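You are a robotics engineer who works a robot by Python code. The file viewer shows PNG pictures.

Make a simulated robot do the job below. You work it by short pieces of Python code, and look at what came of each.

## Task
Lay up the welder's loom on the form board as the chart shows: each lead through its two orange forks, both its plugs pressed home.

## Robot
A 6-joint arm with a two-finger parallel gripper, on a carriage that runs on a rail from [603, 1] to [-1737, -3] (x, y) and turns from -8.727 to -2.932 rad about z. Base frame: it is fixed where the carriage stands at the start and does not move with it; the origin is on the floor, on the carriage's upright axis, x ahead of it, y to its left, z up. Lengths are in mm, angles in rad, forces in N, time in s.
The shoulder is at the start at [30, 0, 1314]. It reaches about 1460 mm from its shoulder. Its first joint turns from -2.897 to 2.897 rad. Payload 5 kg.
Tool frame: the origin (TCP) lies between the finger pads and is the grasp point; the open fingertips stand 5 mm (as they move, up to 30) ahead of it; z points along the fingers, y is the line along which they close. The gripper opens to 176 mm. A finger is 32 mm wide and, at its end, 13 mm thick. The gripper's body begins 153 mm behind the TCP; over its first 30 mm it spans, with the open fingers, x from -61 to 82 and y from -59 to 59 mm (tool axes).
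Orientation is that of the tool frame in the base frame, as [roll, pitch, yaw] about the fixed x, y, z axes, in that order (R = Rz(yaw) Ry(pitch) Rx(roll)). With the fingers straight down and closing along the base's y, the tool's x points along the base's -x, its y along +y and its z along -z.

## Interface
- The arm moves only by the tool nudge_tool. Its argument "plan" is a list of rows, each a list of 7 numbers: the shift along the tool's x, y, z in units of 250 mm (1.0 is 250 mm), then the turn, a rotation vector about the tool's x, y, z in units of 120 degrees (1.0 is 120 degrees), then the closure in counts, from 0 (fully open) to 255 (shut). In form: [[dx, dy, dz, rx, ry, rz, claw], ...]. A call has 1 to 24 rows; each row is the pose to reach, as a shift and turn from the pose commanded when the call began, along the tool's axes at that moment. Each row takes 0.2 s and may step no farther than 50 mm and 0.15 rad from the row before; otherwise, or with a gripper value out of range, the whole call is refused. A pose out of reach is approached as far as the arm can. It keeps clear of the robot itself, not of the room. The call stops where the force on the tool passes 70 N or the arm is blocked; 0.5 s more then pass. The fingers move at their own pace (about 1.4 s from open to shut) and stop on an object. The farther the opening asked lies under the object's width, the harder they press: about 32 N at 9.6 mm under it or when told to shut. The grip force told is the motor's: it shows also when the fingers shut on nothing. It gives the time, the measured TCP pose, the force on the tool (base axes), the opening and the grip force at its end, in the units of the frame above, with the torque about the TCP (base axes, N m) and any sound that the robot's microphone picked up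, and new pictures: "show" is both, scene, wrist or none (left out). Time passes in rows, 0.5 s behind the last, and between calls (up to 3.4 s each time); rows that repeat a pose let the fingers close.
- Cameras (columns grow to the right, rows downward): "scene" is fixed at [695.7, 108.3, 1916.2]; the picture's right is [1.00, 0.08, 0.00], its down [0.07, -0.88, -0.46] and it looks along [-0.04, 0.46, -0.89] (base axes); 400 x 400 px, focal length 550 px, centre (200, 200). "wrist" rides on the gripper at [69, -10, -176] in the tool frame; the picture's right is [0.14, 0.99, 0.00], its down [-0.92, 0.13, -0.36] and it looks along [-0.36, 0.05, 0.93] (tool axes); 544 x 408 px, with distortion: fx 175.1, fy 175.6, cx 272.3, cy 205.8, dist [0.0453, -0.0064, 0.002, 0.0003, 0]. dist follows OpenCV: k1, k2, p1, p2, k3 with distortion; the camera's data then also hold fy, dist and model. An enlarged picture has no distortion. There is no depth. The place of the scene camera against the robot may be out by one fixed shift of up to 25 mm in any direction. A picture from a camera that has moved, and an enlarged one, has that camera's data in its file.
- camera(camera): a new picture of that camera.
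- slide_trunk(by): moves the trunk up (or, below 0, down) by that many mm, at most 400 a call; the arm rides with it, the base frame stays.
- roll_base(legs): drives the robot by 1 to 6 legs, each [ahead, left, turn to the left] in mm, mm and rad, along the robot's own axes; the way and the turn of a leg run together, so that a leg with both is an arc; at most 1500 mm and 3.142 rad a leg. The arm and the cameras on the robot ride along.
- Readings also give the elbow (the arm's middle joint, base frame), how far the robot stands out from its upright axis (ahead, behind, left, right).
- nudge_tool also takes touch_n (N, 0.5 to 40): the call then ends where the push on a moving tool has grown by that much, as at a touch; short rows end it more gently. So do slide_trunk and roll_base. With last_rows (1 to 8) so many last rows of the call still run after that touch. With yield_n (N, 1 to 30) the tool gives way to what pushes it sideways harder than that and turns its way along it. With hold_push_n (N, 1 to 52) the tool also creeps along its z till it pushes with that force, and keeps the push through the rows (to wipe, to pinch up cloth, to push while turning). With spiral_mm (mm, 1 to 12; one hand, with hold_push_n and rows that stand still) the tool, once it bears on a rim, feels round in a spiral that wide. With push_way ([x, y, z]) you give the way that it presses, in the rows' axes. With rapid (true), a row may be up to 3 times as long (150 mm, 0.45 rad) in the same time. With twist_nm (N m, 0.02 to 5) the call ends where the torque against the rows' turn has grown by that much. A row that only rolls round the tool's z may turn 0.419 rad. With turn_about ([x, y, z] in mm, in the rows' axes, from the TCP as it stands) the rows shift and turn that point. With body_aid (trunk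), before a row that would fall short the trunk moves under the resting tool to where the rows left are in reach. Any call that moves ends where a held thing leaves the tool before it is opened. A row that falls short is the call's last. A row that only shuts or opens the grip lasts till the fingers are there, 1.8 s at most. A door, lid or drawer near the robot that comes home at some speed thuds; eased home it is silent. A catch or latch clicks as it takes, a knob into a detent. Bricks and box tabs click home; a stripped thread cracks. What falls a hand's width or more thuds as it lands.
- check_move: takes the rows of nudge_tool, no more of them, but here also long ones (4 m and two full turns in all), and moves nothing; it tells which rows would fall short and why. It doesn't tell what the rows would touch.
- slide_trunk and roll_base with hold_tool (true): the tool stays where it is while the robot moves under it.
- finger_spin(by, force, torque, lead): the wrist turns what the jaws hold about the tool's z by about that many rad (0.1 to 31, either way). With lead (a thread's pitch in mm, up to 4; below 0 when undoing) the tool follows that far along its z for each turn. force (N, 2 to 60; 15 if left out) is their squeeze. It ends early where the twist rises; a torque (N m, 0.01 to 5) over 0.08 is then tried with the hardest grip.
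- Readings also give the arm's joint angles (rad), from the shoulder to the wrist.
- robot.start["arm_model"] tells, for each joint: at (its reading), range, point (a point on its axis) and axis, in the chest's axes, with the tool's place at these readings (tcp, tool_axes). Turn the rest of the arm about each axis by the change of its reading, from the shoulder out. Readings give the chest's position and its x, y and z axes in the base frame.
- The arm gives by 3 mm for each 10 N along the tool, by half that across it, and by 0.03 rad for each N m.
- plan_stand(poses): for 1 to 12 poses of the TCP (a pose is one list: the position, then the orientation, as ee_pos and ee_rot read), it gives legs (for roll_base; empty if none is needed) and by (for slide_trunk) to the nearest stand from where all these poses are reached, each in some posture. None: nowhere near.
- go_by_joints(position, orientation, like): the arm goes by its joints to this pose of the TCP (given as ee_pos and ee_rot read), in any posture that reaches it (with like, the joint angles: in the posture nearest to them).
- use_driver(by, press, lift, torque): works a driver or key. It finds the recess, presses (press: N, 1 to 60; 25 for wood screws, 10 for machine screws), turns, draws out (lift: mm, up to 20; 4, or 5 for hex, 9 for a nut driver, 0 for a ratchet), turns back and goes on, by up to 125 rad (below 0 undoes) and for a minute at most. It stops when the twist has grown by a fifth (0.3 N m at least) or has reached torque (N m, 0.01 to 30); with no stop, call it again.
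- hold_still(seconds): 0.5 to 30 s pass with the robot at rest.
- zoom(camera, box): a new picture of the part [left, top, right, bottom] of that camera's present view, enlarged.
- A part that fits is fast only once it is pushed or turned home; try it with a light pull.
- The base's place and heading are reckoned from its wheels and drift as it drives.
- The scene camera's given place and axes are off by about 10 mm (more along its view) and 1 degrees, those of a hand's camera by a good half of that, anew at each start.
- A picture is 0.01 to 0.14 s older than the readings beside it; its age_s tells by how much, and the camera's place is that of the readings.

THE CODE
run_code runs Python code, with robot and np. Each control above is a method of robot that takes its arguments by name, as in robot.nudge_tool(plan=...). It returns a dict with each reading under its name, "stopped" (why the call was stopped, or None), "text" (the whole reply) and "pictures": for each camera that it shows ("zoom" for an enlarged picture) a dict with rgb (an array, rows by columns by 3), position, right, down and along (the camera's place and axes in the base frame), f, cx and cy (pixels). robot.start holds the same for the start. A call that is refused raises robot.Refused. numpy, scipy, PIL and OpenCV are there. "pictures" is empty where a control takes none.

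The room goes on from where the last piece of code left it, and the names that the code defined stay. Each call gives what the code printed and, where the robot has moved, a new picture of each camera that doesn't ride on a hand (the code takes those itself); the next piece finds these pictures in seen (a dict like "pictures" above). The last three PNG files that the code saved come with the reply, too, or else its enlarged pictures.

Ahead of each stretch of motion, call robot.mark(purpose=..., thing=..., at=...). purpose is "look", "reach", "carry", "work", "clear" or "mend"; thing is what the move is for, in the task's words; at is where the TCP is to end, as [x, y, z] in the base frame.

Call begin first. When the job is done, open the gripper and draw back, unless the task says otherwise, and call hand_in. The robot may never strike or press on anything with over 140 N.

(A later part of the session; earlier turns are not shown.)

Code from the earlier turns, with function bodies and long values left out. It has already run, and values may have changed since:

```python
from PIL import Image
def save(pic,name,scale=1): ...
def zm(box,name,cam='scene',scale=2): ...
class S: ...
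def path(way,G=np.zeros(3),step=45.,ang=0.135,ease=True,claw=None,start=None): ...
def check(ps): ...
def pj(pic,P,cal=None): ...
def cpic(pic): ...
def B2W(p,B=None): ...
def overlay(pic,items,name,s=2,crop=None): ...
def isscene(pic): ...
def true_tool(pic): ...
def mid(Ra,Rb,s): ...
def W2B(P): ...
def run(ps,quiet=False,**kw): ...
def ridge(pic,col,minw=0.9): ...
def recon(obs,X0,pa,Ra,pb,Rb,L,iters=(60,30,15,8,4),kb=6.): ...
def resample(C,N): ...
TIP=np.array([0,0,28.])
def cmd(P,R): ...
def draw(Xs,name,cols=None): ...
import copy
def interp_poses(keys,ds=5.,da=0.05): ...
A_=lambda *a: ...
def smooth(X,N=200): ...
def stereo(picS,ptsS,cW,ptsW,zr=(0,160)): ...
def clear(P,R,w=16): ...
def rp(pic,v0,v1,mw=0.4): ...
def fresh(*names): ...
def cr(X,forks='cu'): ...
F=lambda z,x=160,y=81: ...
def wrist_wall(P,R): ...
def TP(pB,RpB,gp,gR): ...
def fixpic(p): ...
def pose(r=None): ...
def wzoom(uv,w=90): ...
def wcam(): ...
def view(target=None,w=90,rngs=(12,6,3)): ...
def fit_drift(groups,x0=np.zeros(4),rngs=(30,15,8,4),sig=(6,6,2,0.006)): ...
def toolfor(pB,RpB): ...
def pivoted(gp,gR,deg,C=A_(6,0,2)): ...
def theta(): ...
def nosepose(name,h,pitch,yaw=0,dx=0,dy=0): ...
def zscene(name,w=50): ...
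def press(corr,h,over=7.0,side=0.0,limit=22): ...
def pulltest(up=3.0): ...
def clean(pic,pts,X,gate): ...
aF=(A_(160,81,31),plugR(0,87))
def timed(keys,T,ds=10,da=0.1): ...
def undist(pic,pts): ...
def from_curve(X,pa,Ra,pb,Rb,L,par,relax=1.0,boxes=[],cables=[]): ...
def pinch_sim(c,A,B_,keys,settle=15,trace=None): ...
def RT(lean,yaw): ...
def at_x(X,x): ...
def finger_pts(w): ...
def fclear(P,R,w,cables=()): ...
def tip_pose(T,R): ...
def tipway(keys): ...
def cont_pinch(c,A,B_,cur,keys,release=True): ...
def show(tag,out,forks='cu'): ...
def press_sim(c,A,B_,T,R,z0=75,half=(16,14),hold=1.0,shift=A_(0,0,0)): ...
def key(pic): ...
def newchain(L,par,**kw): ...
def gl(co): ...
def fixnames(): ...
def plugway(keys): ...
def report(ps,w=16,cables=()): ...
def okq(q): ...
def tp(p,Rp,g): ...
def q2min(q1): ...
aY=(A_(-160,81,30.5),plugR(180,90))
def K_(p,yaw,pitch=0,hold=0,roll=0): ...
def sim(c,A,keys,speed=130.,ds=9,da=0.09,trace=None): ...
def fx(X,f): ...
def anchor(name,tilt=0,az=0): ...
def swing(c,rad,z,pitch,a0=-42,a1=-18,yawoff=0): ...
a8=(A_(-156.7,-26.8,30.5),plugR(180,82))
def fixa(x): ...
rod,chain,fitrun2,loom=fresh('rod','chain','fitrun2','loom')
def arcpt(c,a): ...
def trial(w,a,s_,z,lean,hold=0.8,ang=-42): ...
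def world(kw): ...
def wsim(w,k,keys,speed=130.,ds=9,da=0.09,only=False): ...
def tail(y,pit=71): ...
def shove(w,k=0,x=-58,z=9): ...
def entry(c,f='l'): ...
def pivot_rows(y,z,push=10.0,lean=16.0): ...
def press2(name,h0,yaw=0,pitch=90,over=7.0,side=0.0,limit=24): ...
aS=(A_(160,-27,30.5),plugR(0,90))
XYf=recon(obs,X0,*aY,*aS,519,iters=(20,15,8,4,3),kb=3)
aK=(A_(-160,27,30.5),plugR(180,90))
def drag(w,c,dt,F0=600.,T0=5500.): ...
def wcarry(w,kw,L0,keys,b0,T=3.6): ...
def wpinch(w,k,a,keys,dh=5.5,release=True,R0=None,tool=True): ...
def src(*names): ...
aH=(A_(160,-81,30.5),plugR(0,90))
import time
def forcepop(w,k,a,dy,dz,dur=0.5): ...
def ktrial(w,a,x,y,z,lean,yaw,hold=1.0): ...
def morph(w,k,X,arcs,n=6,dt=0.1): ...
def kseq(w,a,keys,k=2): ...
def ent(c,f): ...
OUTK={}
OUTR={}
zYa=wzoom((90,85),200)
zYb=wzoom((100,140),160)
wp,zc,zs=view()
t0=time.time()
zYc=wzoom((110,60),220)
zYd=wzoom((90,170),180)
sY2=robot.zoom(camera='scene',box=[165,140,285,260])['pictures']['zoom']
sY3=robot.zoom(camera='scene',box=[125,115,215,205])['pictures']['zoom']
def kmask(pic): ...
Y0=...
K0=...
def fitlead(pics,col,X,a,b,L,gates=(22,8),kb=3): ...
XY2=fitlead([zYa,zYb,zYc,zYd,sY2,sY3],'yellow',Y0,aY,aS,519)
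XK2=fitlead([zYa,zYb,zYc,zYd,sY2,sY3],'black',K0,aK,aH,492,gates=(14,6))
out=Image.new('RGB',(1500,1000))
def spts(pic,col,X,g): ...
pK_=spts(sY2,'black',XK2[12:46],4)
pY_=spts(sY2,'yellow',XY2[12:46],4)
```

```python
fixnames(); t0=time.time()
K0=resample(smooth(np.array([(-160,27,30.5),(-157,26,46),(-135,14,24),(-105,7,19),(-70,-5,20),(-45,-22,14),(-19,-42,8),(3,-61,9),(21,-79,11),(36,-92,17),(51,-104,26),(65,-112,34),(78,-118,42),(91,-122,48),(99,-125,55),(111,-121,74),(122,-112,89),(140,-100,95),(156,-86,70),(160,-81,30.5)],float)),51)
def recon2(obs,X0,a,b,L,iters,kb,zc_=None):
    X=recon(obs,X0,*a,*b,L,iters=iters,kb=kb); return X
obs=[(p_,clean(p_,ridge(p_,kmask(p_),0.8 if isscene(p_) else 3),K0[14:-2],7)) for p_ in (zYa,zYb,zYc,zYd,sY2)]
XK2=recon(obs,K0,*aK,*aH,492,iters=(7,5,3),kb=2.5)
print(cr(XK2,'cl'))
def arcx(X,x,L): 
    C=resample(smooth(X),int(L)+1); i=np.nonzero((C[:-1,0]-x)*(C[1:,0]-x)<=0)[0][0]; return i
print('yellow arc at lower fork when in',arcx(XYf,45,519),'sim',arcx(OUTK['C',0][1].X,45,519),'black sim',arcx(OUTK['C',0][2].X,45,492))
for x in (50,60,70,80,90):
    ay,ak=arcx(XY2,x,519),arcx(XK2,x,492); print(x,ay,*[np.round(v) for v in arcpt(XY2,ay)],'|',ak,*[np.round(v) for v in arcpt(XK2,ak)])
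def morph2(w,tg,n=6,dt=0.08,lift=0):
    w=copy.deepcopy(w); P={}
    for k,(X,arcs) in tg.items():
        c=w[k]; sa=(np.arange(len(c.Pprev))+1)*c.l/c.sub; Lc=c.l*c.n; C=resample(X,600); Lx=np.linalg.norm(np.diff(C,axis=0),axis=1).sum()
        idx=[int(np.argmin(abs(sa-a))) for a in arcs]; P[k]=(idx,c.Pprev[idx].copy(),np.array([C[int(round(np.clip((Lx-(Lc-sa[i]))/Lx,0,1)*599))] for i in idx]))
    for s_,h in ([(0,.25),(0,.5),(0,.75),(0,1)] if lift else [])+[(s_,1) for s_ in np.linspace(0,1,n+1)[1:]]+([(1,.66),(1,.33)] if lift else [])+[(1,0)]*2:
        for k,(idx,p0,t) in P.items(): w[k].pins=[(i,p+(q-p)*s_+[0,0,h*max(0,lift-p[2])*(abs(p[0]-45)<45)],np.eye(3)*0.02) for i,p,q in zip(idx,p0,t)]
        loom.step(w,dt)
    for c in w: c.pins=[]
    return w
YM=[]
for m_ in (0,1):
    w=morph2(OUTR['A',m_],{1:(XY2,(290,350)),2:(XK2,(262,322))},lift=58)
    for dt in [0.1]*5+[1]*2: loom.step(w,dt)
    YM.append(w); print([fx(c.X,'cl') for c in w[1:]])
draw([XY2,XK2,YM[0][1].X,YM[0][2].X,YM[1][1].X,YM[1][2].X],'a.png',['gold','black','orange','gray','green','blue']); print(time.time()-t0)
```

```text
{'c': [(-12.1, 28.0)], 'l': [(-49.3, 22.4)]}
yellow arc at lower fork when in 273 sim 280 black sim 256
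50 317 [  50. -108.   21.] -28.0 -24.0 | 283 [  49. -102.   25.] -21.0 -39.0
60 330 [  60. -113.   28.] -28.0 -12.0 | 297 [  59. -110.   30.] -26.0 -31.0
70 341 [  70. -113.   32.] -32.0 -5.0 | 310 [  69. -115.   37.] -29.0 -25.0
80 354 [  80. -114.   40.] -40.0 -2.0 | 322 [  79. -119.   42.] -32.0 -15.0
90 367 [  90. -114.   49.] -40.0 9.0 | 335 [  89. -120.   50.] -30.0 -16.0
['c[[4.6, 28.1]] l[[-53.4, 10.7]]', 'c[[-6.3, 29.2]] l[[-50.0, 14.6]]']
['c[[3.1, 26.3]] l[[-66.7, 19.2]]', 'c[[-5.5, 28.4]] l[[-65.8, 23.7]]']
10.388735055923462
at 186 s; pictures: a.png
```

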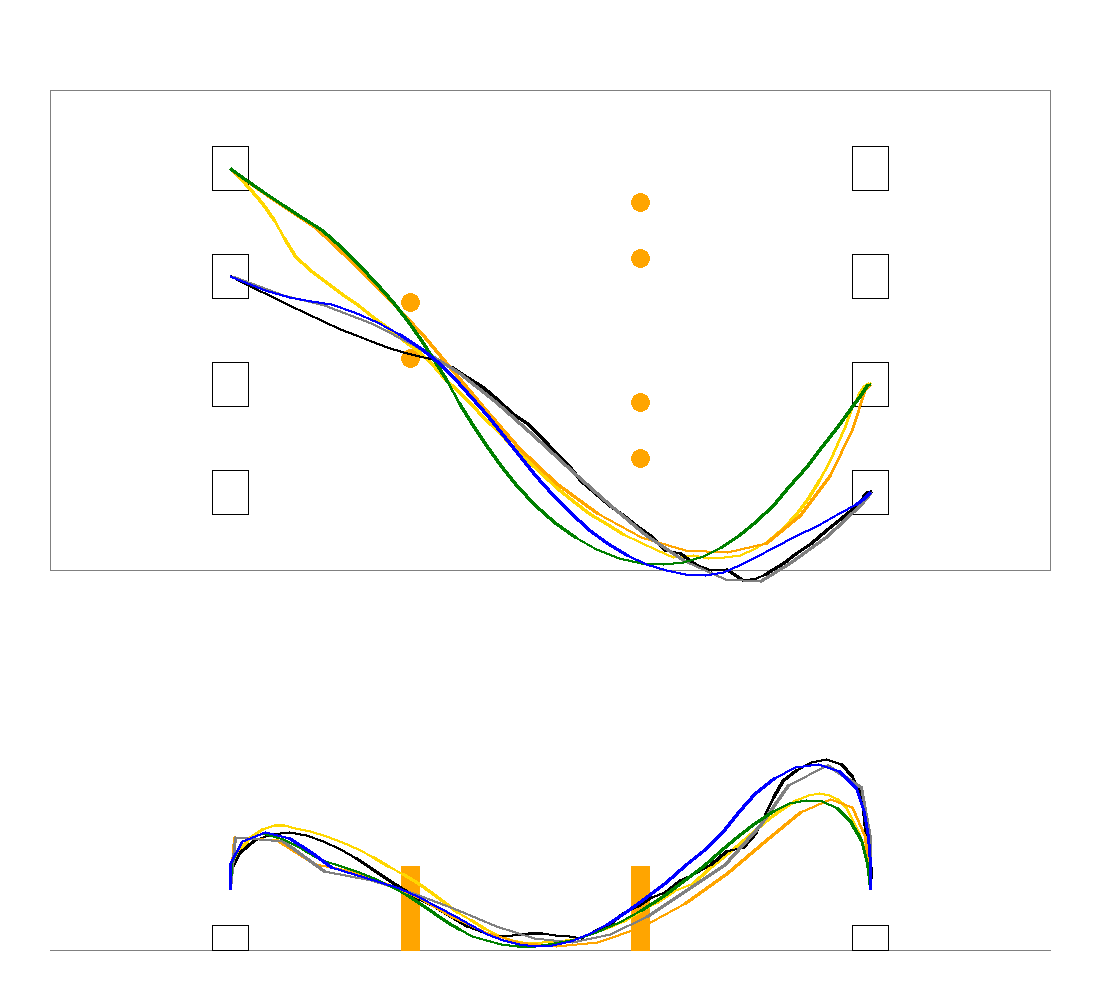

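```python
fixnames(); t0=time.time()
def wpinchN(w,arcs,T,R,keys,release=True):
    "arcs {k:(arc,height over fingertip)}"
    w=copy.deepcopy(w); P={}
    for k,(a,dh) in arcs.items():
        c=w[k]; sa=(np.arange(len(c.Pprev))+1)*c.l/c.sub; idx=[int(np.argmin(abs(sa-a-d))) for d in(-12,12)]
        P[k]=(idx,np.array([[a-sa[i],0,-dh] for i in idx]),c.Pprev[idx].copy())
    for c in w: c.tr=[]
    def put(t,r_,dt,s_=1):
        for k,c in enumerate(w):
            if k in P: c.pins=[(i,p0+(t+r_@l-p0)*s_,np.eye(3)) for i,l,p0 in zip(*P[k])]
            else: c.moving=[(t-r_[:,2]*30,r_,A_(16,15,30)),(t-r_[:,2]*46,r_,A_(20,27,9))]
        loom.step(w,dt,16)
        for c in w: c.tr.append(c.X.copy())
    for s_ in (0.25,0.5,0.75,1,1): put(T,R,0.1,s_)
    prev=(T,R)
    for p,l_,y_,dur in keys:
        nx=(A_(*p),RT(l_,y_)); ip=interp_poses([prev,nx],5,0.1); ip=ip if len(ip)>1 else ip*2
        for t,r_ in ip: put(t,r_,dur/len(ip))
        prev=nx
    for c in w: c.held=c.X.copy(); c.pins=[]; c.moving=[]
    if release:
        for dt in [0.1]*6+[1]*2: loom.step(w,dt,16)
    return w
YM2=[morph2(w,{1:(XY2,(290,350)),2:(XK2,(262,322))},n=3) for w in YM]
Rj=RT(-32,-14); pj_=arcpt(XY2,347)[0]; Tj=pj_+5*Rj[:,2]; print(Tj)
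pre_=[((72,-106,62),-35,-18,0.5),((71,-86,80),-36,-22,0.4),((74,-63,76),-33,-24,0.4)]
PL={'A':pre_+[((88,-66,47),-22,-24,0.6),((94,-75,22),-9,-26,0.4),((97,-82,3),0,-26,0.4),((97,-82,3),0,-26,1.5)],
    'B':pre_+[((88,-66,47),-22,-24,0.6),((96,-70,22),-9,-20,0.4),((102,-72,3),0,-16,0.4),((102,-72,3),0,-16,1.5)],
    'C':pre_+[((86,-66,47),-22,-24,0.6),((88,-70,26),-14,-26,0.4),((89,-75,14),-10,-28,0.4),((89,-75,14),-10,-28,1.0)],
    'D':pre_+[((88,-66,47),-22,-24,0.6),((97,-64,22),-9,-12,0.4),((104,-60,3),0,-4,0.4),((104,-60,3),0,-4,1.5)]}
OUTJ={}
for n_,keys in PL.items():
    for m_,w in enumerate(YM2):
        o=wpinchN(w,{1:(347,5),2:(316,9.3)},Tj,Rj,keys); OUTJ[n_,m_]=o
        print(n_,m_,'entry',ent(o[1],'l'),ent(o[2],'l'),'max c',[max(cr(X,'c')['c'][0][1] for X in o[k].tr) for k in(1,2)],'| after Y',fx(o[1].X,'cl'),'K',fx(o[2].X,'cl'),'R',fx(o[0].X,'cu'))
print(time.time()-t0)
o=OUTJ['A',0]; o1=OUTJ['B',0]; draw([o[1].held,o[2].held,o[1].X,o[2].X,o1[1].X,o1[2].X],'b.png',['orange','gray','gold','black','green','blue'])
```

```text
[  77.12 -114.08   31.56]
A 0 entry (-4.6, 43.5) (0.1, 43.4) max c [28.8, 29.8] | after Y c[[1.4, 29.5]] l[[-8.3, 2.0]] K c[[-5.1, 31.2]] l[[-5.5, 5.5]] R c[[-5.8, 25.2]] u[[5.3, 3.9]]
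A 1 entry (-4.0, 39.2) (0.1, 40.2) max c [32.5, 36.2] | after Y c[[-4.5, 31.8]] l[[-7.3, 4.2]] K c[[-5.0, 36.3]] l[[-5.0, 7.6]] R c[[4.8, 26.8]] u[[7.5, 7.9]]
B 0 entry (-4.6, 43.5) (0.1, 43.4) max c [29.7, 30.6] | after Y c[[1.8, 30.0]] l[[-8.2, 2.0]] K c[[-5.1, 31.4]] l[[-2.9, 3.6]] R c[[-5.7, 25.8]] u[[5.3, 3.9]]
B 1 entry (-4.0, 39.2) (0.1, 40.2) max c [33.6, 36.8] | after Y c[[-3.4, 31.4]] l[[-7.1, 3.2]] K c[[-4.6, 35.3]] l[[-5.7, 6.9]] R c[[4.5, 25.9]] u[[7.5, 7.9]]
C 0 entry (-4.7, 43.6) (0.2, 39.5) max c [37.4, 40.7] | after Y c[[-4.1, 36.0]] l[[-8.0, 4.6]] K c[[-7.1, 39.2]] l[[0.3, 4.3]] R c[[-6.0, 30.8]] u[[5.3, 3.5]]
C 1 entry (-4.1, 39.6) (-0.2, 40.7) max c [40.7, 43.8] | after Y c[[-3.9, 39.4]] l[[-7.9, 7.6]] K c[[-4.7, 43.9]] l[[-5.7, 11.0]] R c[[6.3, 35.7]] u[[7.5, 7.6]]
D 0 entry (-4.6, 43.5) (0.1, 43.4) max c [31.2, 31.8] | after Y c[[1.6, 31.3]] l[[-8.5, 1.9]] K c[[-5.9, 32.2]] l[[-5.3, 5.5]] R c[[-6.8, 27.1]] u[[5.3, 3.8]]
D 1 entry (-4.0, 39.2) (0.1, 40.2) max c [34.2, 37.3] | after Y c[[-2.8, 30.7]] l[[-7.9, 2.4]] K c[[-4.7, 34.4]] l[[-6.0, 5.9]] R c[[3.8, 25.0]] u[[7.5, 7.9]]
61.69076347351074
at 186 s; pictures: b.png
```

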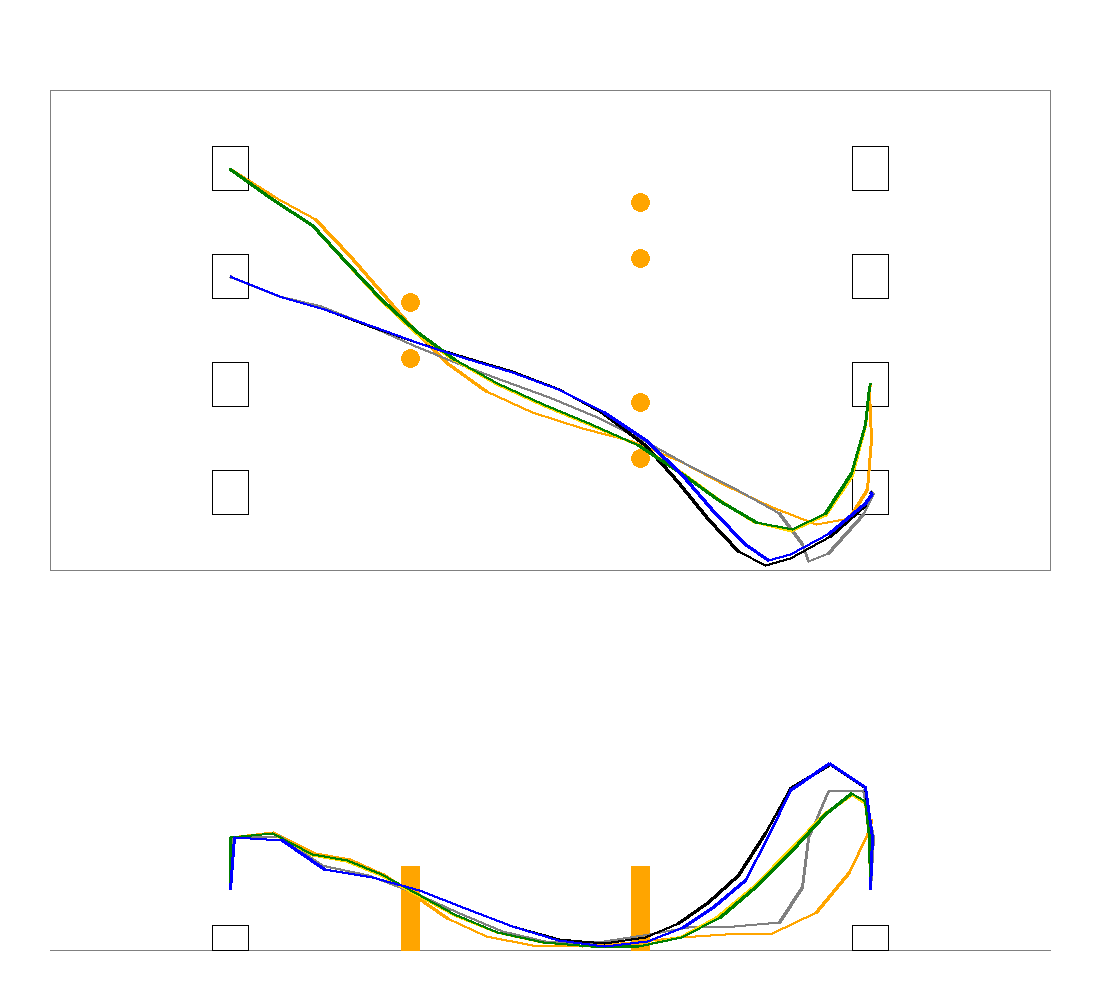

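```python
fixnames()
zRg=wzoom((290,215),220); sR3=robot.zoom(camera='scene',box=[200,80,310,190])['pictures']['zoom']
X0=resample(smooth(OUTR['A',0][0].X),51)
XR5=fitlead([zRg,sR3,sY3],'red',X0,a8,aF,493,gates=(20,8),kb=4); print(cr(XR5,'cu'))
S.off=(A_(1.6,-1.2,0.7),np.eye(3))
R0_=RT(0,19); T0=A_(106,70,3.5)
Tj=arcpt(XY2,347)[0]+5*Rj[:,2]
way=tipway([(T0+[-7,3,24],R0_),(T0+[-19,3,62],R0_),(A_(72,35,92),mid(R0_,Rj,0.25)),(A_(56,-50,96),mid(R0_,Rj,0.72)),(Tj-52*Rj[:,2]+[0,6,0],Rj),(Tj-33*Rj[:,2],Rj)])
ps=path(way,G=TIP,step=32,ang=0.12); cl=[176,176,176,180,190,200,208]+[213]*20; ps=[(p_,r_,c_) for (p_,r_,_),c_ in zip(ps,cl)]
report(ps[:4],55,[XR5,XY2,XK2]); report(ps[3:],30,[XR5,XY2,XK2])
P,R=cmd(*tip_pose(Tj,Rj)); print(fclear(P,R,29,[XY2,XK2]),fclear(S.P+S.off[0],S.R,55,[XR5]))
draw([XR5,XY2,XK2],'a.png',['red','gold','black'])
```

```text
{'c': [(-21.1, 38.1)], 'u': [(7.5, 7.2)]}
[102.  73.  19.] 176 {'chart': 29, 'wall': 155, 'posts': 39, 'board': 19, 'table': 31} {'cab0': 6.2, 'cab1': 57.8, 'cab2': 107.7} [-0.03  1.27  0.    0.97  0.69]
[93. 73. 48.] 176 {'chart': 41, 'wall': 164, 'posts': 35, 'board': 48, 'table': 60} {'cab0': 13.9, 'cab1': 70.4, 'cab2': 114.3} [-0.04  1.26  0.    1.    0.7 ]
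[84. 70. 73.] 176 {'chart': 56, 'wall': 179, 'posts': 42, 'board': 72, 'table': 84} {'cab0': 27.6, 'cab1': 81.1, 'cab2': 120.4} [-0.05  1.29 -0.03  0.99  0.76]
[75. 47. 89.] 180 {'chart': 84, 'wall': 203, 'posts': 45, 'board': 86, 'table': 98} {'cab0': 42.0, 'cab1': 75.8, 'cab2': 108.6} [-0.07  1.4  -0.12  0.92  0.91]
every row is in reach
[75. 47. 89.] 180 {'chart': 95, 'wall': 203, 'posts': 46, 'board': 87, 'table': 99} {'cab0': 44.6, 'cab1': 85.3, 'cab2': 120.0} [-0.07  1.4  -0.12  0.92  0.91]
[69. 22. 93.] 190 {'chart': 120, 'wall': 227, 'posts': 47, 'board': 90, 'table': 102} {'cab0': 64.3, 'cab1': 78.4, 'cab2': 106.2} [-0.1   1.51 -0.23  0.84  1.09]
[63. -3. 95.] 200 {'chart': 142, 'wall': 250, 'posts': 51, 'board': 90, 'table': 102} {'cab0': 86.8, 'cab1': 72.8, 'cab2': 90.1} [-0.12  1.61 -0.35  0.79  1.29]
[ 59. -30.  96.] 208 {'chart': 165, 'wall': 273, 'posts': 49, 'board': 90, 'table': 102} {'cab0': 94.5, 'cab1': 66.4, 'cab2': 73.9} [-0.14  1.69 -0.49  0.75  1.51]
[ 55. -56.  96.] 213 {'chart': 187, 'wall': 287, 'posts': 46, 'board': 89, 'table': 101} {'cab0': 101.8, 'cab1': 59.9, 'cab2': 61.6} [-0.17  1.77 -0.63  0.74  1.73]
[ 52. -85.  87.] 213 {'chart': 207, 'wall': 290, 'posts': 37, 'board': 79, 'table': 91} {'cab0': 108.2, 'cab1': 51.3, 'cab2': 51.8} [-0.19  1.84 -0.78  0.74  1.97]
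[  53. -105.   70.] 213 {'chart': 216, 'wall': 289, 'posts': 24, 'board': 62, 'table': 74} {'cab0': 106.3, 'cab1': 38.2, 'cab2': 36.9} [-0.21  1.9  -0.89  0.74  2.16]
[  60. -110.   60.] 213 {'chart': 216, 'wall': 281, 'posts': 20, 'board': 51, 'table': 63} {'cab0': 106.5, 'cab1': 25.1, 'cab2': 25.4} [-0.2   1.9  -0.91  0.73  2.17]
every row is in reach
{'posts': np.float64(10.6), 'board': np.float64(22.4), 'cab0': np.float64(8.7), 'cab1': np.float64(7.0)} {'posts': np.float64(41.2), 'board': np.float64(3.1), 'cab0': np.float64(2.7)}
at 186 s; pictures: scene, a.png
```

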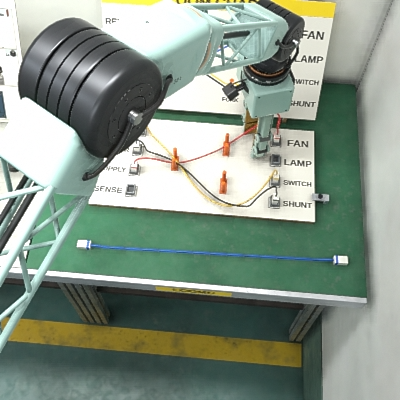

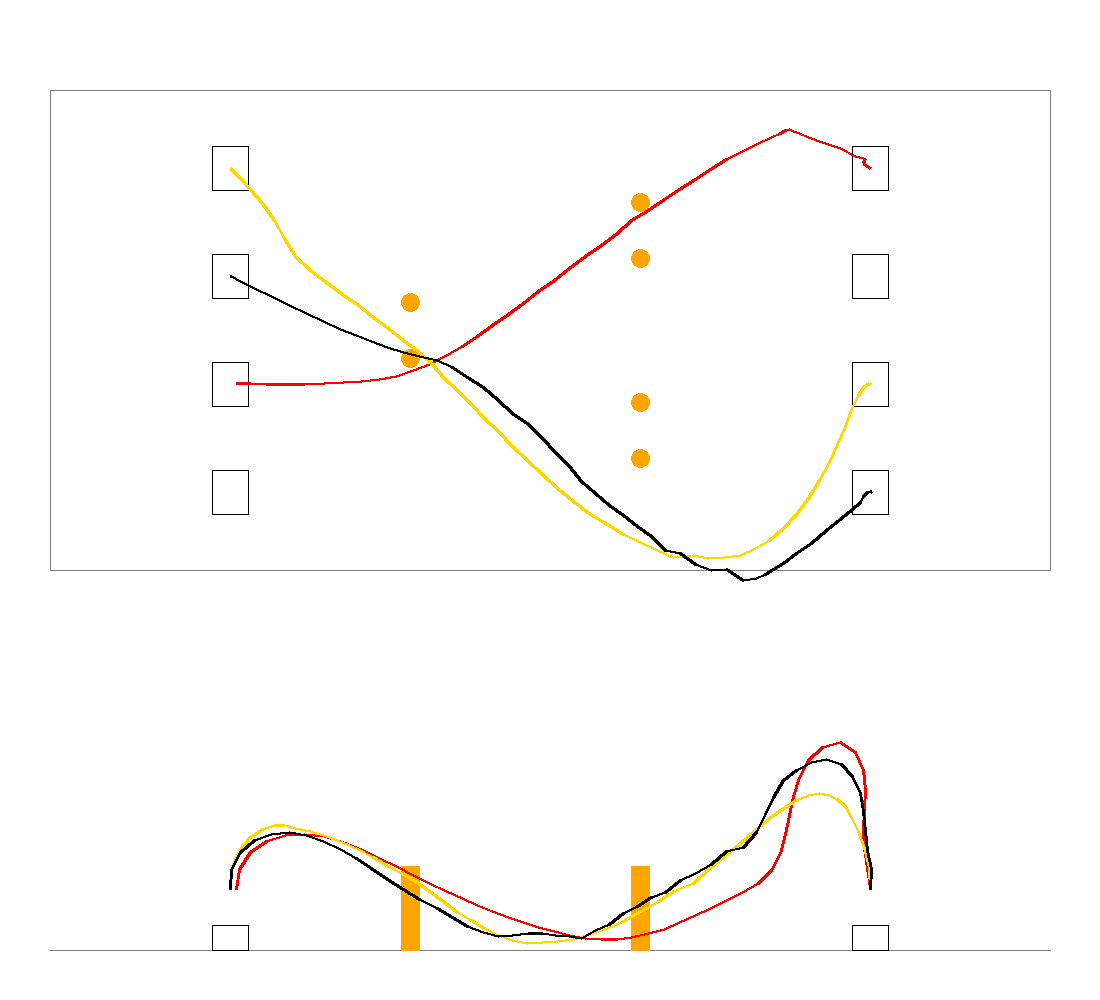

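```python
robot.mark(purpose='clear',thing='red lead',at=[float(v) for v in ps[3][0]])
r=run(ps[:4],quiet=True)
wp,zc,zs=view(); wpA=wp; uv=pj(wp,B2W((-70,0,20)))[0]; print(uv); zCa=wzoom(uv,150); save(wp,'a.png',2); sCa=robot.zoom(camera='scene',box=[125,115,215,205])['pictures']['zoom']; zUa=wzoom(pj(wp,B2W((80,75,20)))[0],200)
robot.mark(purpose='mend',thing='yellow and black leads, which slipped out of the lower fork',at=[float(v) for v in ps[-1][0]])
r=run(ps[4:])
wp,zc,zs=view(); Pt,Rt=true_tool(wp); save(wp,'w.png',2); s2=zm([110,80,330,260],'b.png',scale=2.5); wpJ=wp
```

```text
view: n 181 med 0.28 inl 0.93 dv [-0.02 -0.66 -0.92 -6.31 -0.95  1.56]
true-cmd [ 1.24 -0.05  1.02] [ 8.5  -4.75 -0.63] true-read [-0.67  1.33  2.18]
[277.11  43.61]
t 189.3 pos [707.6, 658.3, 915.2] rot [3.138, 0.559, 2.898] F [0.9, -0.2, 0.3] M [0.0, 0.0, -0.01] w 28.3 gf 0.1 q [-0.192, 0.653, 0.0, 1.902, -0.913, 0.723, 2.173] | stopped: None
    {"joints allow a turn about the tool's z of": [0.698, -5.061]}
   off cmd [ 1.66 -0.32 -0.8 ] [ 0.16 -0.07  0.08]
view: n 383 med 0.2 inl 0.94 dv [-0.71  0.32 -0.31 -2.84 -0.26  1.6 ]
true-cmd [ 1.82 -0.61  0.32] [ 6.61 -3.5  -0.4 ] true-read [ 0.16 -0.29  1.12]
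at 189 s; pictures: scene, a.png, w.png, b.png
```

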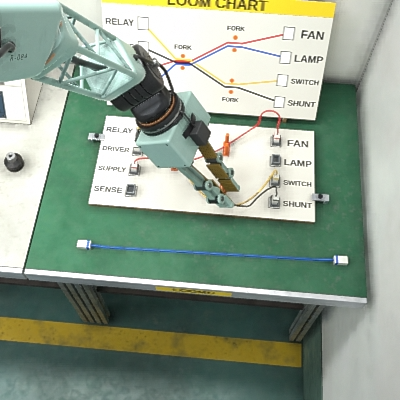

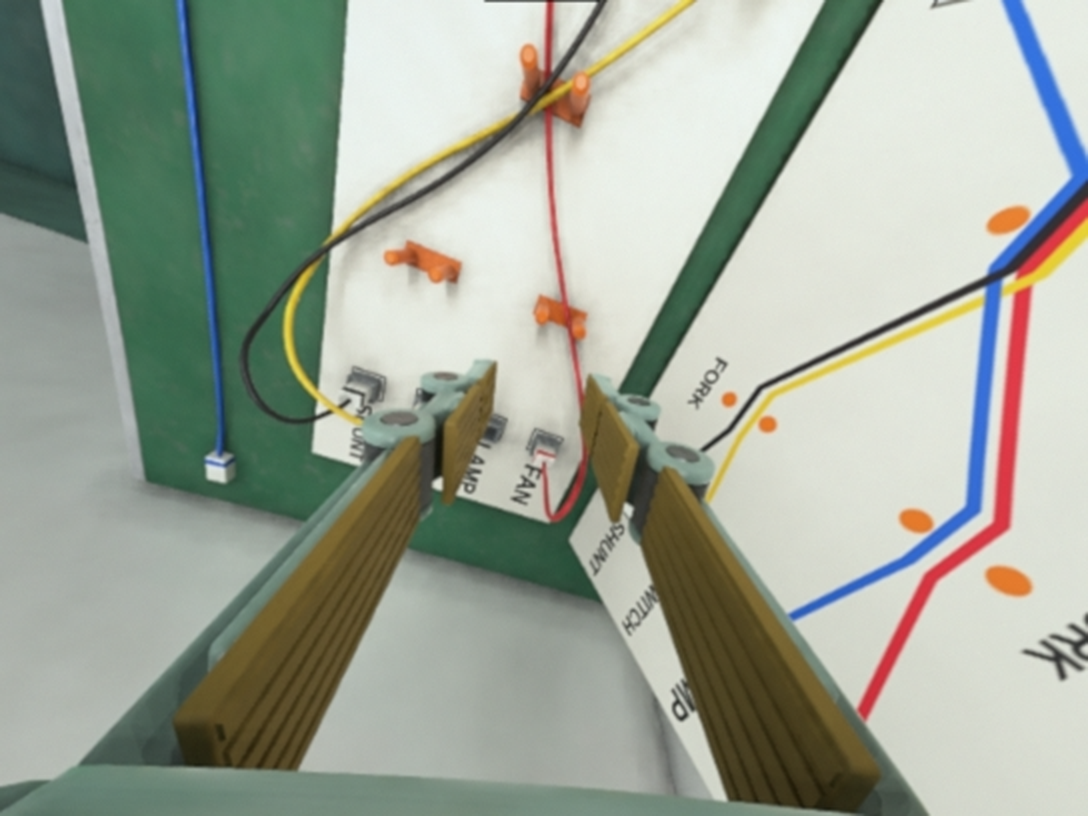

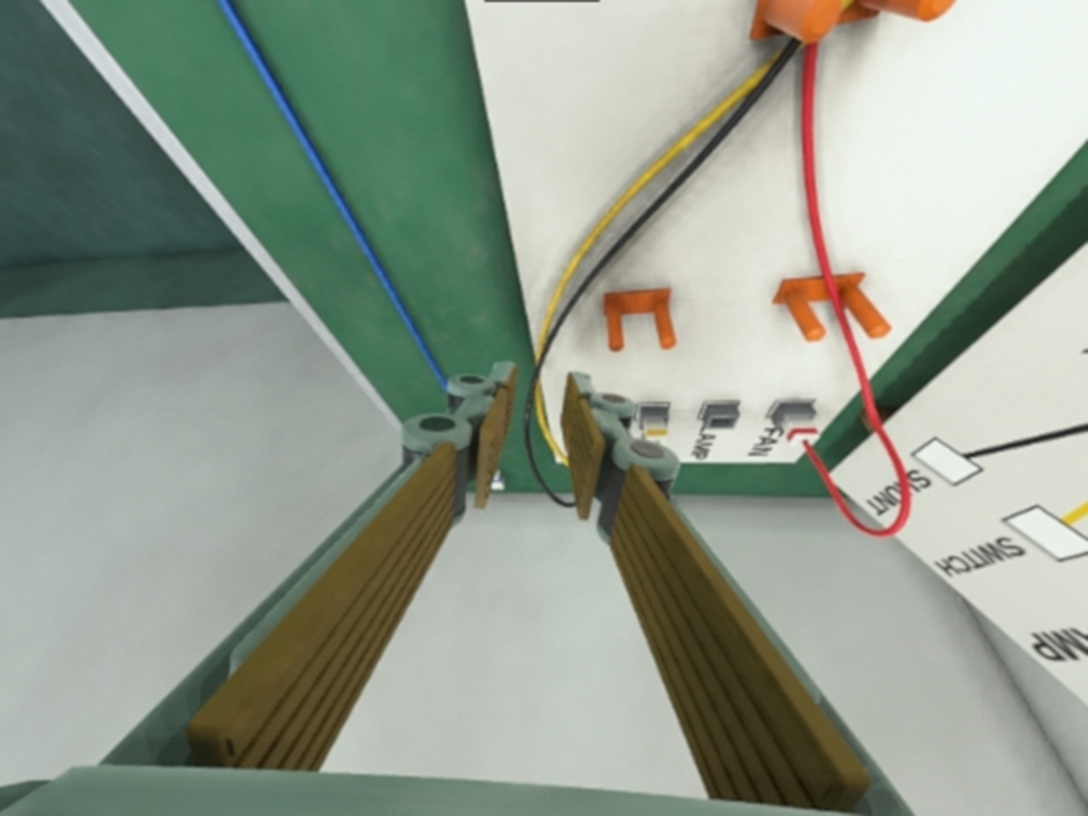

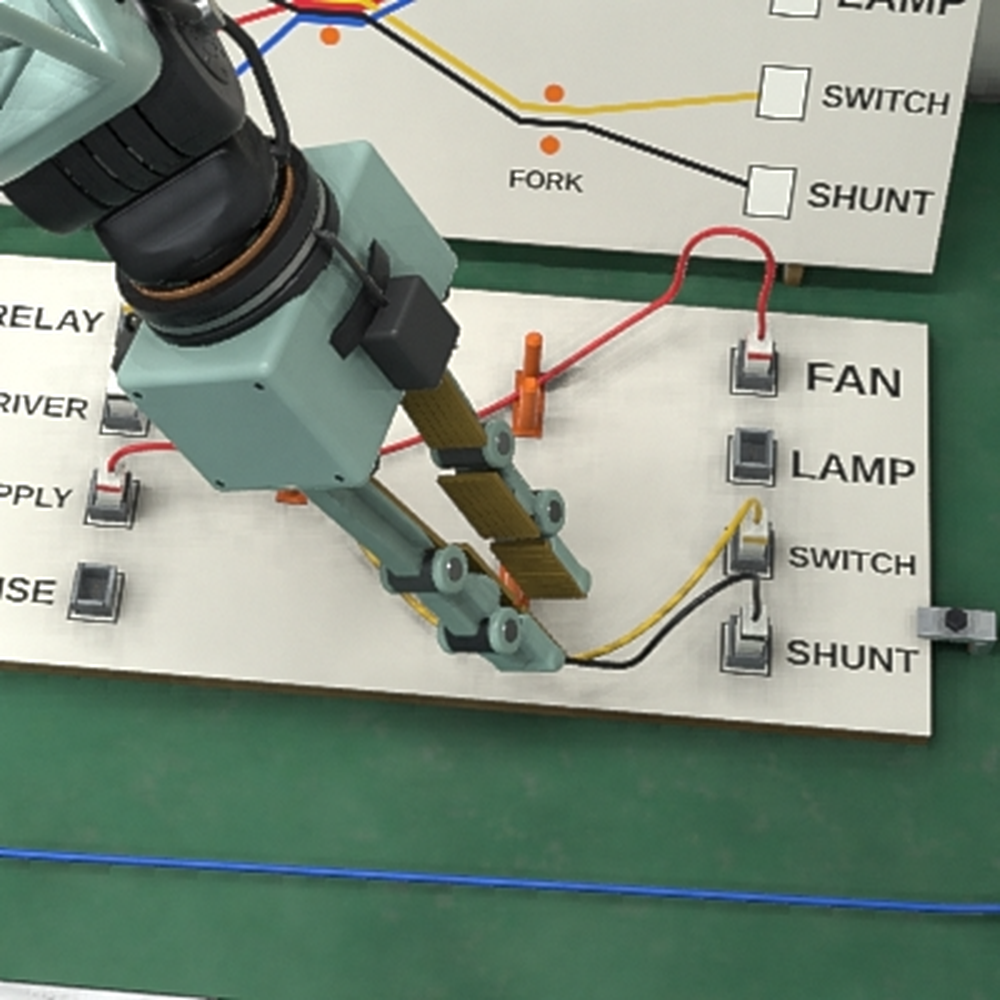

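```python
fixnames(); t0=time.time()
zJa=wzoom((272,200),110); zJb=wzoom((335,95),190)
def fit2(pics,col,X,a,b,L,gates,kb=2.5,rng_=(2,-2)):
    for g in gates:
        obs=[(p_,clean(p_,ridge(p_,kmask(p_) if col=='black' else col,0.8 if isscene(p_) else 1.5),X[rng_[0]:rng_[1]],g)) for p_ in pics]
        X=recon([o for o in obs if len(o[1])>5],X,*a,*b,L,iters=(g,max(g*.5,3)),kb=kb)
    return X
XY3=fit2([zYa,zYc,zYd,sY2,sY3,zCa,zJa,zJb],'yellow',XY2,aY,aS,519,(12,6))
XK3=fit2([zYa,zYc,zYd,sY2,sY3,zCa,zJa,zJb],'black',XK2,aK,aH,492,(9,5),rng_=(7,-2))
XR5=fit2([zRg,sR3,sY3,zCa,zUa,zJb],'red',XR5,a8,aF,493,(16,6))
print(cr(XY3,'cl'),cr(XK3,'cl'),cr(XR5,'cu'),time.time()-t0)
for X in (XY3,XK3):
    Q=(B2W(smooth(X))-Pt)@Rt; k=(abs(Q[:,0])<22)&(Q[:,2]<80); print(Q[k][::2].round(1).tolist())
draw([XR5,XY3,XK3],'a.png',['red','gold','black'])
out=Image.new('RGB',(1400,525))
for i,p_ in enumerate((zJa,zCa)): out.paste(overlay(p_,[(pj(p_,B2W(smooth(XY3))),(255,0,0)),(pj(p_,B2W(smooth(XK3))),(0,255,255))],None,2).resize((700,525)),(700*i,0))
out.save('b.png')
```

```text
{'c': [(2.4, 15.4)], 'l': [(-56.3, 19.0)]} {'c': [(-5.0, 13.6)], 'l': [(-49.3, 22.1)]} {'c': [(-3.7, 10.0)], 'u': [(7.0, 7.6)]} 28.32475519180298
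[[20.3, -3.6, 54.6], [15.1, -4.1, 54.7], [10.1, -2.9, 55.5], [5.2, -1.1, 56.2], [0.2, -0.4, 55.6], [-5.0, -0.3, 54.3], [-10.3, 0.2, 53.6], [-15.4, 1.3, 53.1], [-20.4, 2.8, 52.3]]
[[22.0, -0.1, 51.8], [17.5, -1.4, 52.2], [12.5, -1.0, 51.5], [7.6, -1.4, 51.1], [3.1, -3.5, 51.9], [-1.5, -5.1, 52.7], [-6.5, -5.3, 53.0], [-11.5, -4.6, 52.8], [-16.5, -4.1, 52.6], [-21.3, -4.7, 53.1]]
at 189 s; pictures: a.png, b.png
```

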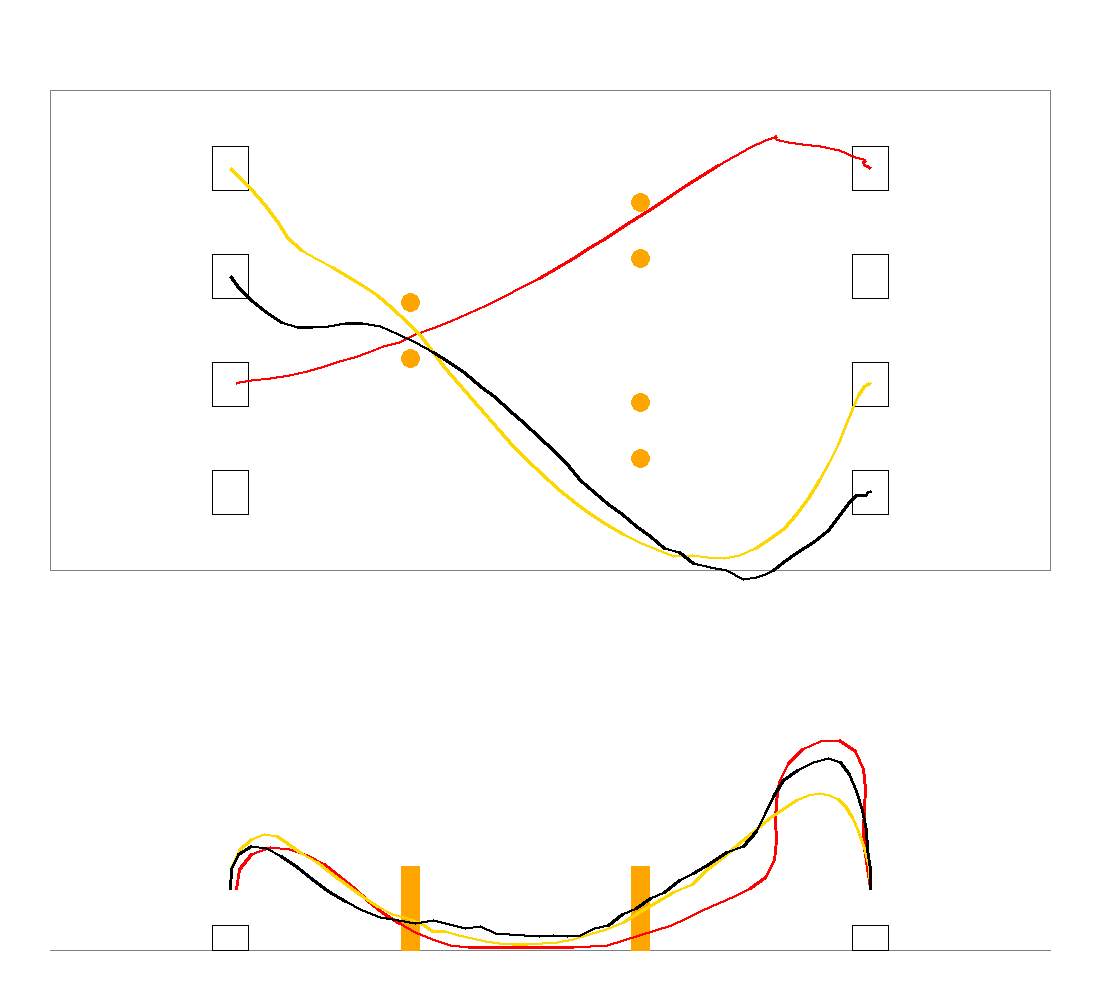

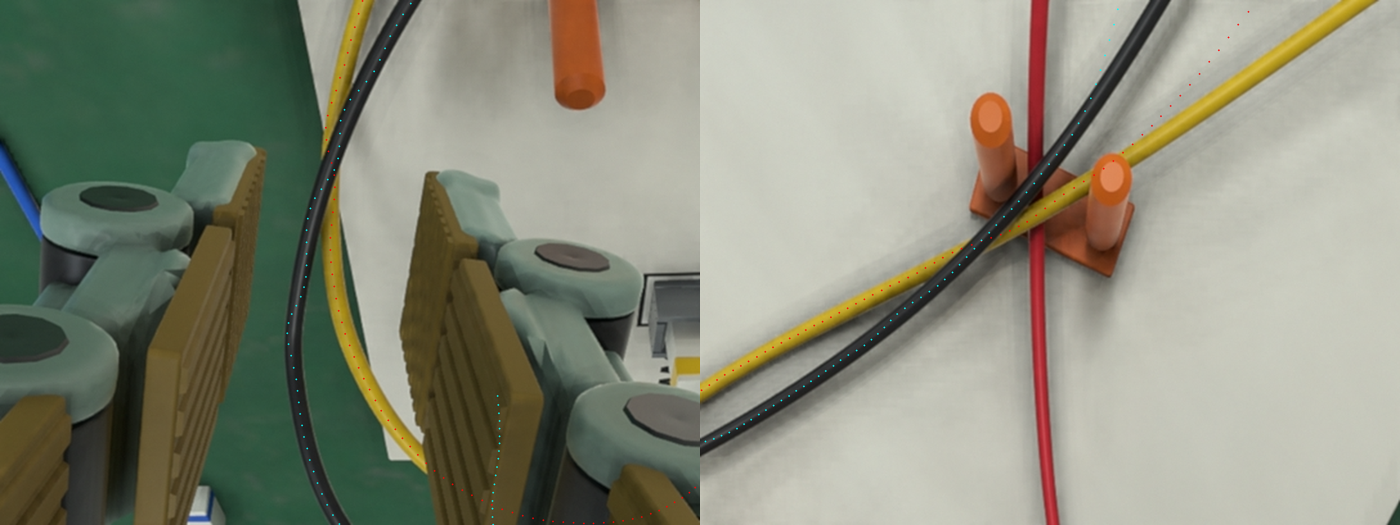

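```python
S.off=(A_(1.8,-0.9,0.4),np.eye(3))
P1=S.P+S.R@A_(5,-2.3,32.8); print(fclear(P1+S.off[0],S.R,28),W2B(P1+S.off[0]+S.R@TIP))
ps=path([(P1,S.R)],step=18,claw=222)
robot.mark(purpose='mend',thing='pinch the yellow and black leads',at=[float(v) for v in P1])
r=run(ps+[(P1,S.R,255)]*2)
wp,zc,zs=view(); Pt,Rt=true_tool(wp); save(wzoom((275,200),100),'a.png',2); s2=zm([195,160,285,250],'b.png',scale=2)
```

```text
{'posts': np.float64(9.1), 'board': np.float64(20.3)} [  72.55 -114.96   28.78]
t 191.0 pos [720.2, 650.9, 884.8] rot [3.139, 0.556, 2.899] F [0.0, 0.5, 0.0] M [0.03, 0.02, 0.04] w 3.7 gf 31.9 q [-0.173, 0.689, 0.0, 1.915, -0.967, 0.688, 2.224] | stopped: None
    {'mean force': [0.04, 0.13, -0.46], "joints allow a turn about the tool's z of": [0.698, -5.236]}
   off cmd [ 2.06 -2.33 -0.73] [0.16 0.11 0.1 ]
view: n 332 med 0.17 inl 0.83 dv [-0.66 -1.26 -2.09 -0.86 -1.46  1.12]
true-cmd [ 0.8  -0.86  0.95] [ 2.85 -3.09 -1.48] true-read [-1.26  1.47  1.68]
at 191 s; pictures: scene, a.png, b.png
```

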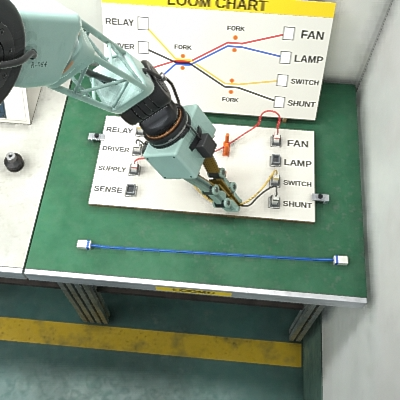

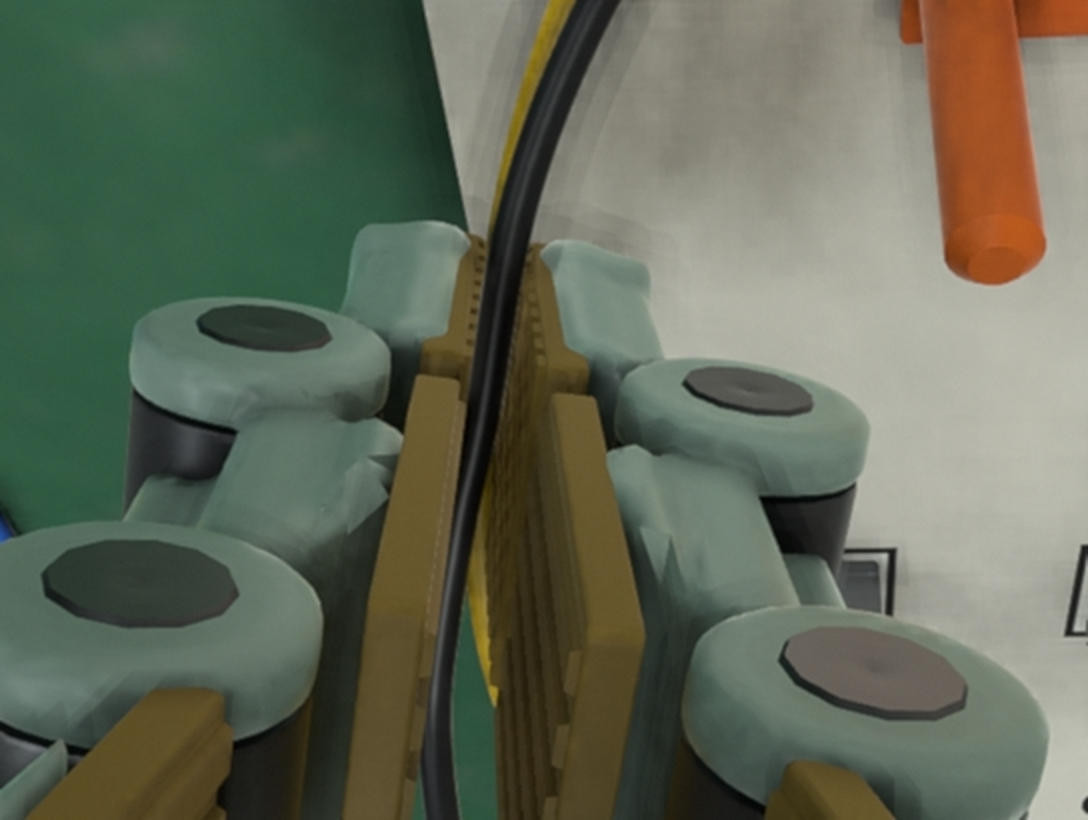

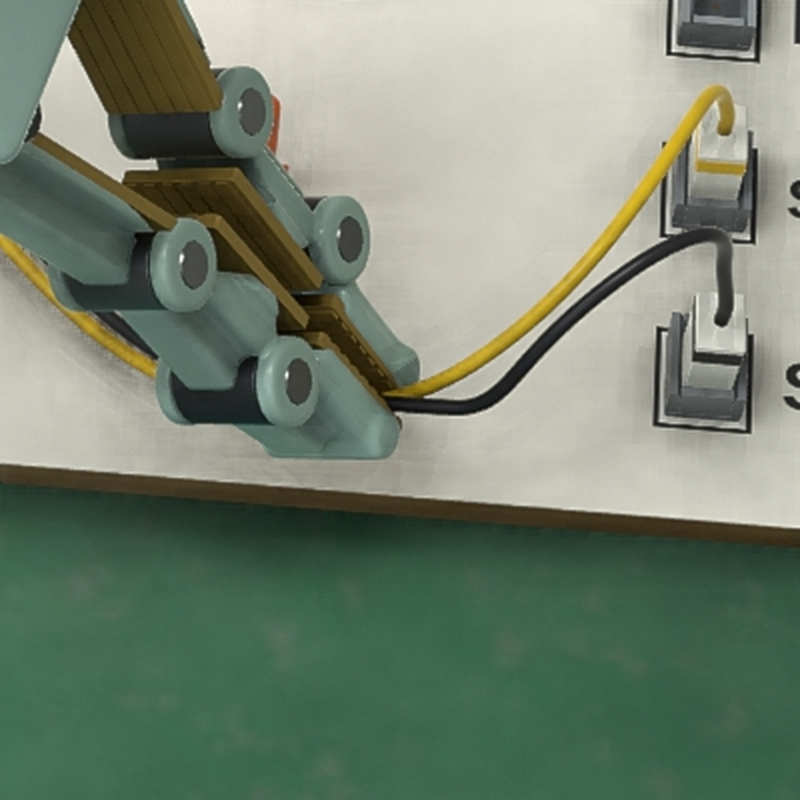

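```python
kK=[(A_(69,-108,54),RT(-35,-18)),(A_(68,-87,71),RT(-36,-22)),(A_(71,-64,69),RT(-33,-24)),(A_(76,-61,61),RT(-29,-24))]
ps=path(tipway(kK),G=TIP,step=16,ang=0.11); assert check(ps).startswith('every'); print([float(fclear(p_+S.off[0],r_,4)['posts']) for p_,r_,c_ in ps])
robot.mark(purpose='mend',thing='yellow and black leads over the lower fork',at=[float(v) for v in ps[-1][0]])
r=run(ps)
wp,zc,zs=view(); Pt,Rt=true_tool(wp); print(W2B(Pt+Rt@TIP)); save(wzoom((285,150),200),'a.png',2); s2=zm([130,100,300,230],'b.png',scale=2.5)
```

```text
[21.4, 26.9, 26.4, 26.3, 22.5, 19.8, 17.6]
t 192.9 pos [726.6, 706.6, 918.9] rot [-3.141, 0.51, 2.721] F [0.2, -0.9, 0.4] M [0.05, 0.03, 0.05] w 3.7 gf 31.5 q [-0.178, 0.728, 0.0, 1.688, -0.693, 0.867, 2.086] | stopped: None
    {"joints allow a turn about the tool's z of": [0.873, -5.061]}
   off cmd [ 3.09 -2.53  0.4 ] [-0.12 -0.19 -0.19]
view: n 170 med 0.15 inl 0.96 dv [-0.04 -0.35 -1.27 -4.89 -1.79  1.32]
true-cmd [ 2.84 -1.47  1.33] [-1.19 -6.91 -2.46] true-read [-0.25  1.05  0.94]
[ 77.19 -61.63  62.03]
at 193 s; pictures: scene, a.png, b.png
```

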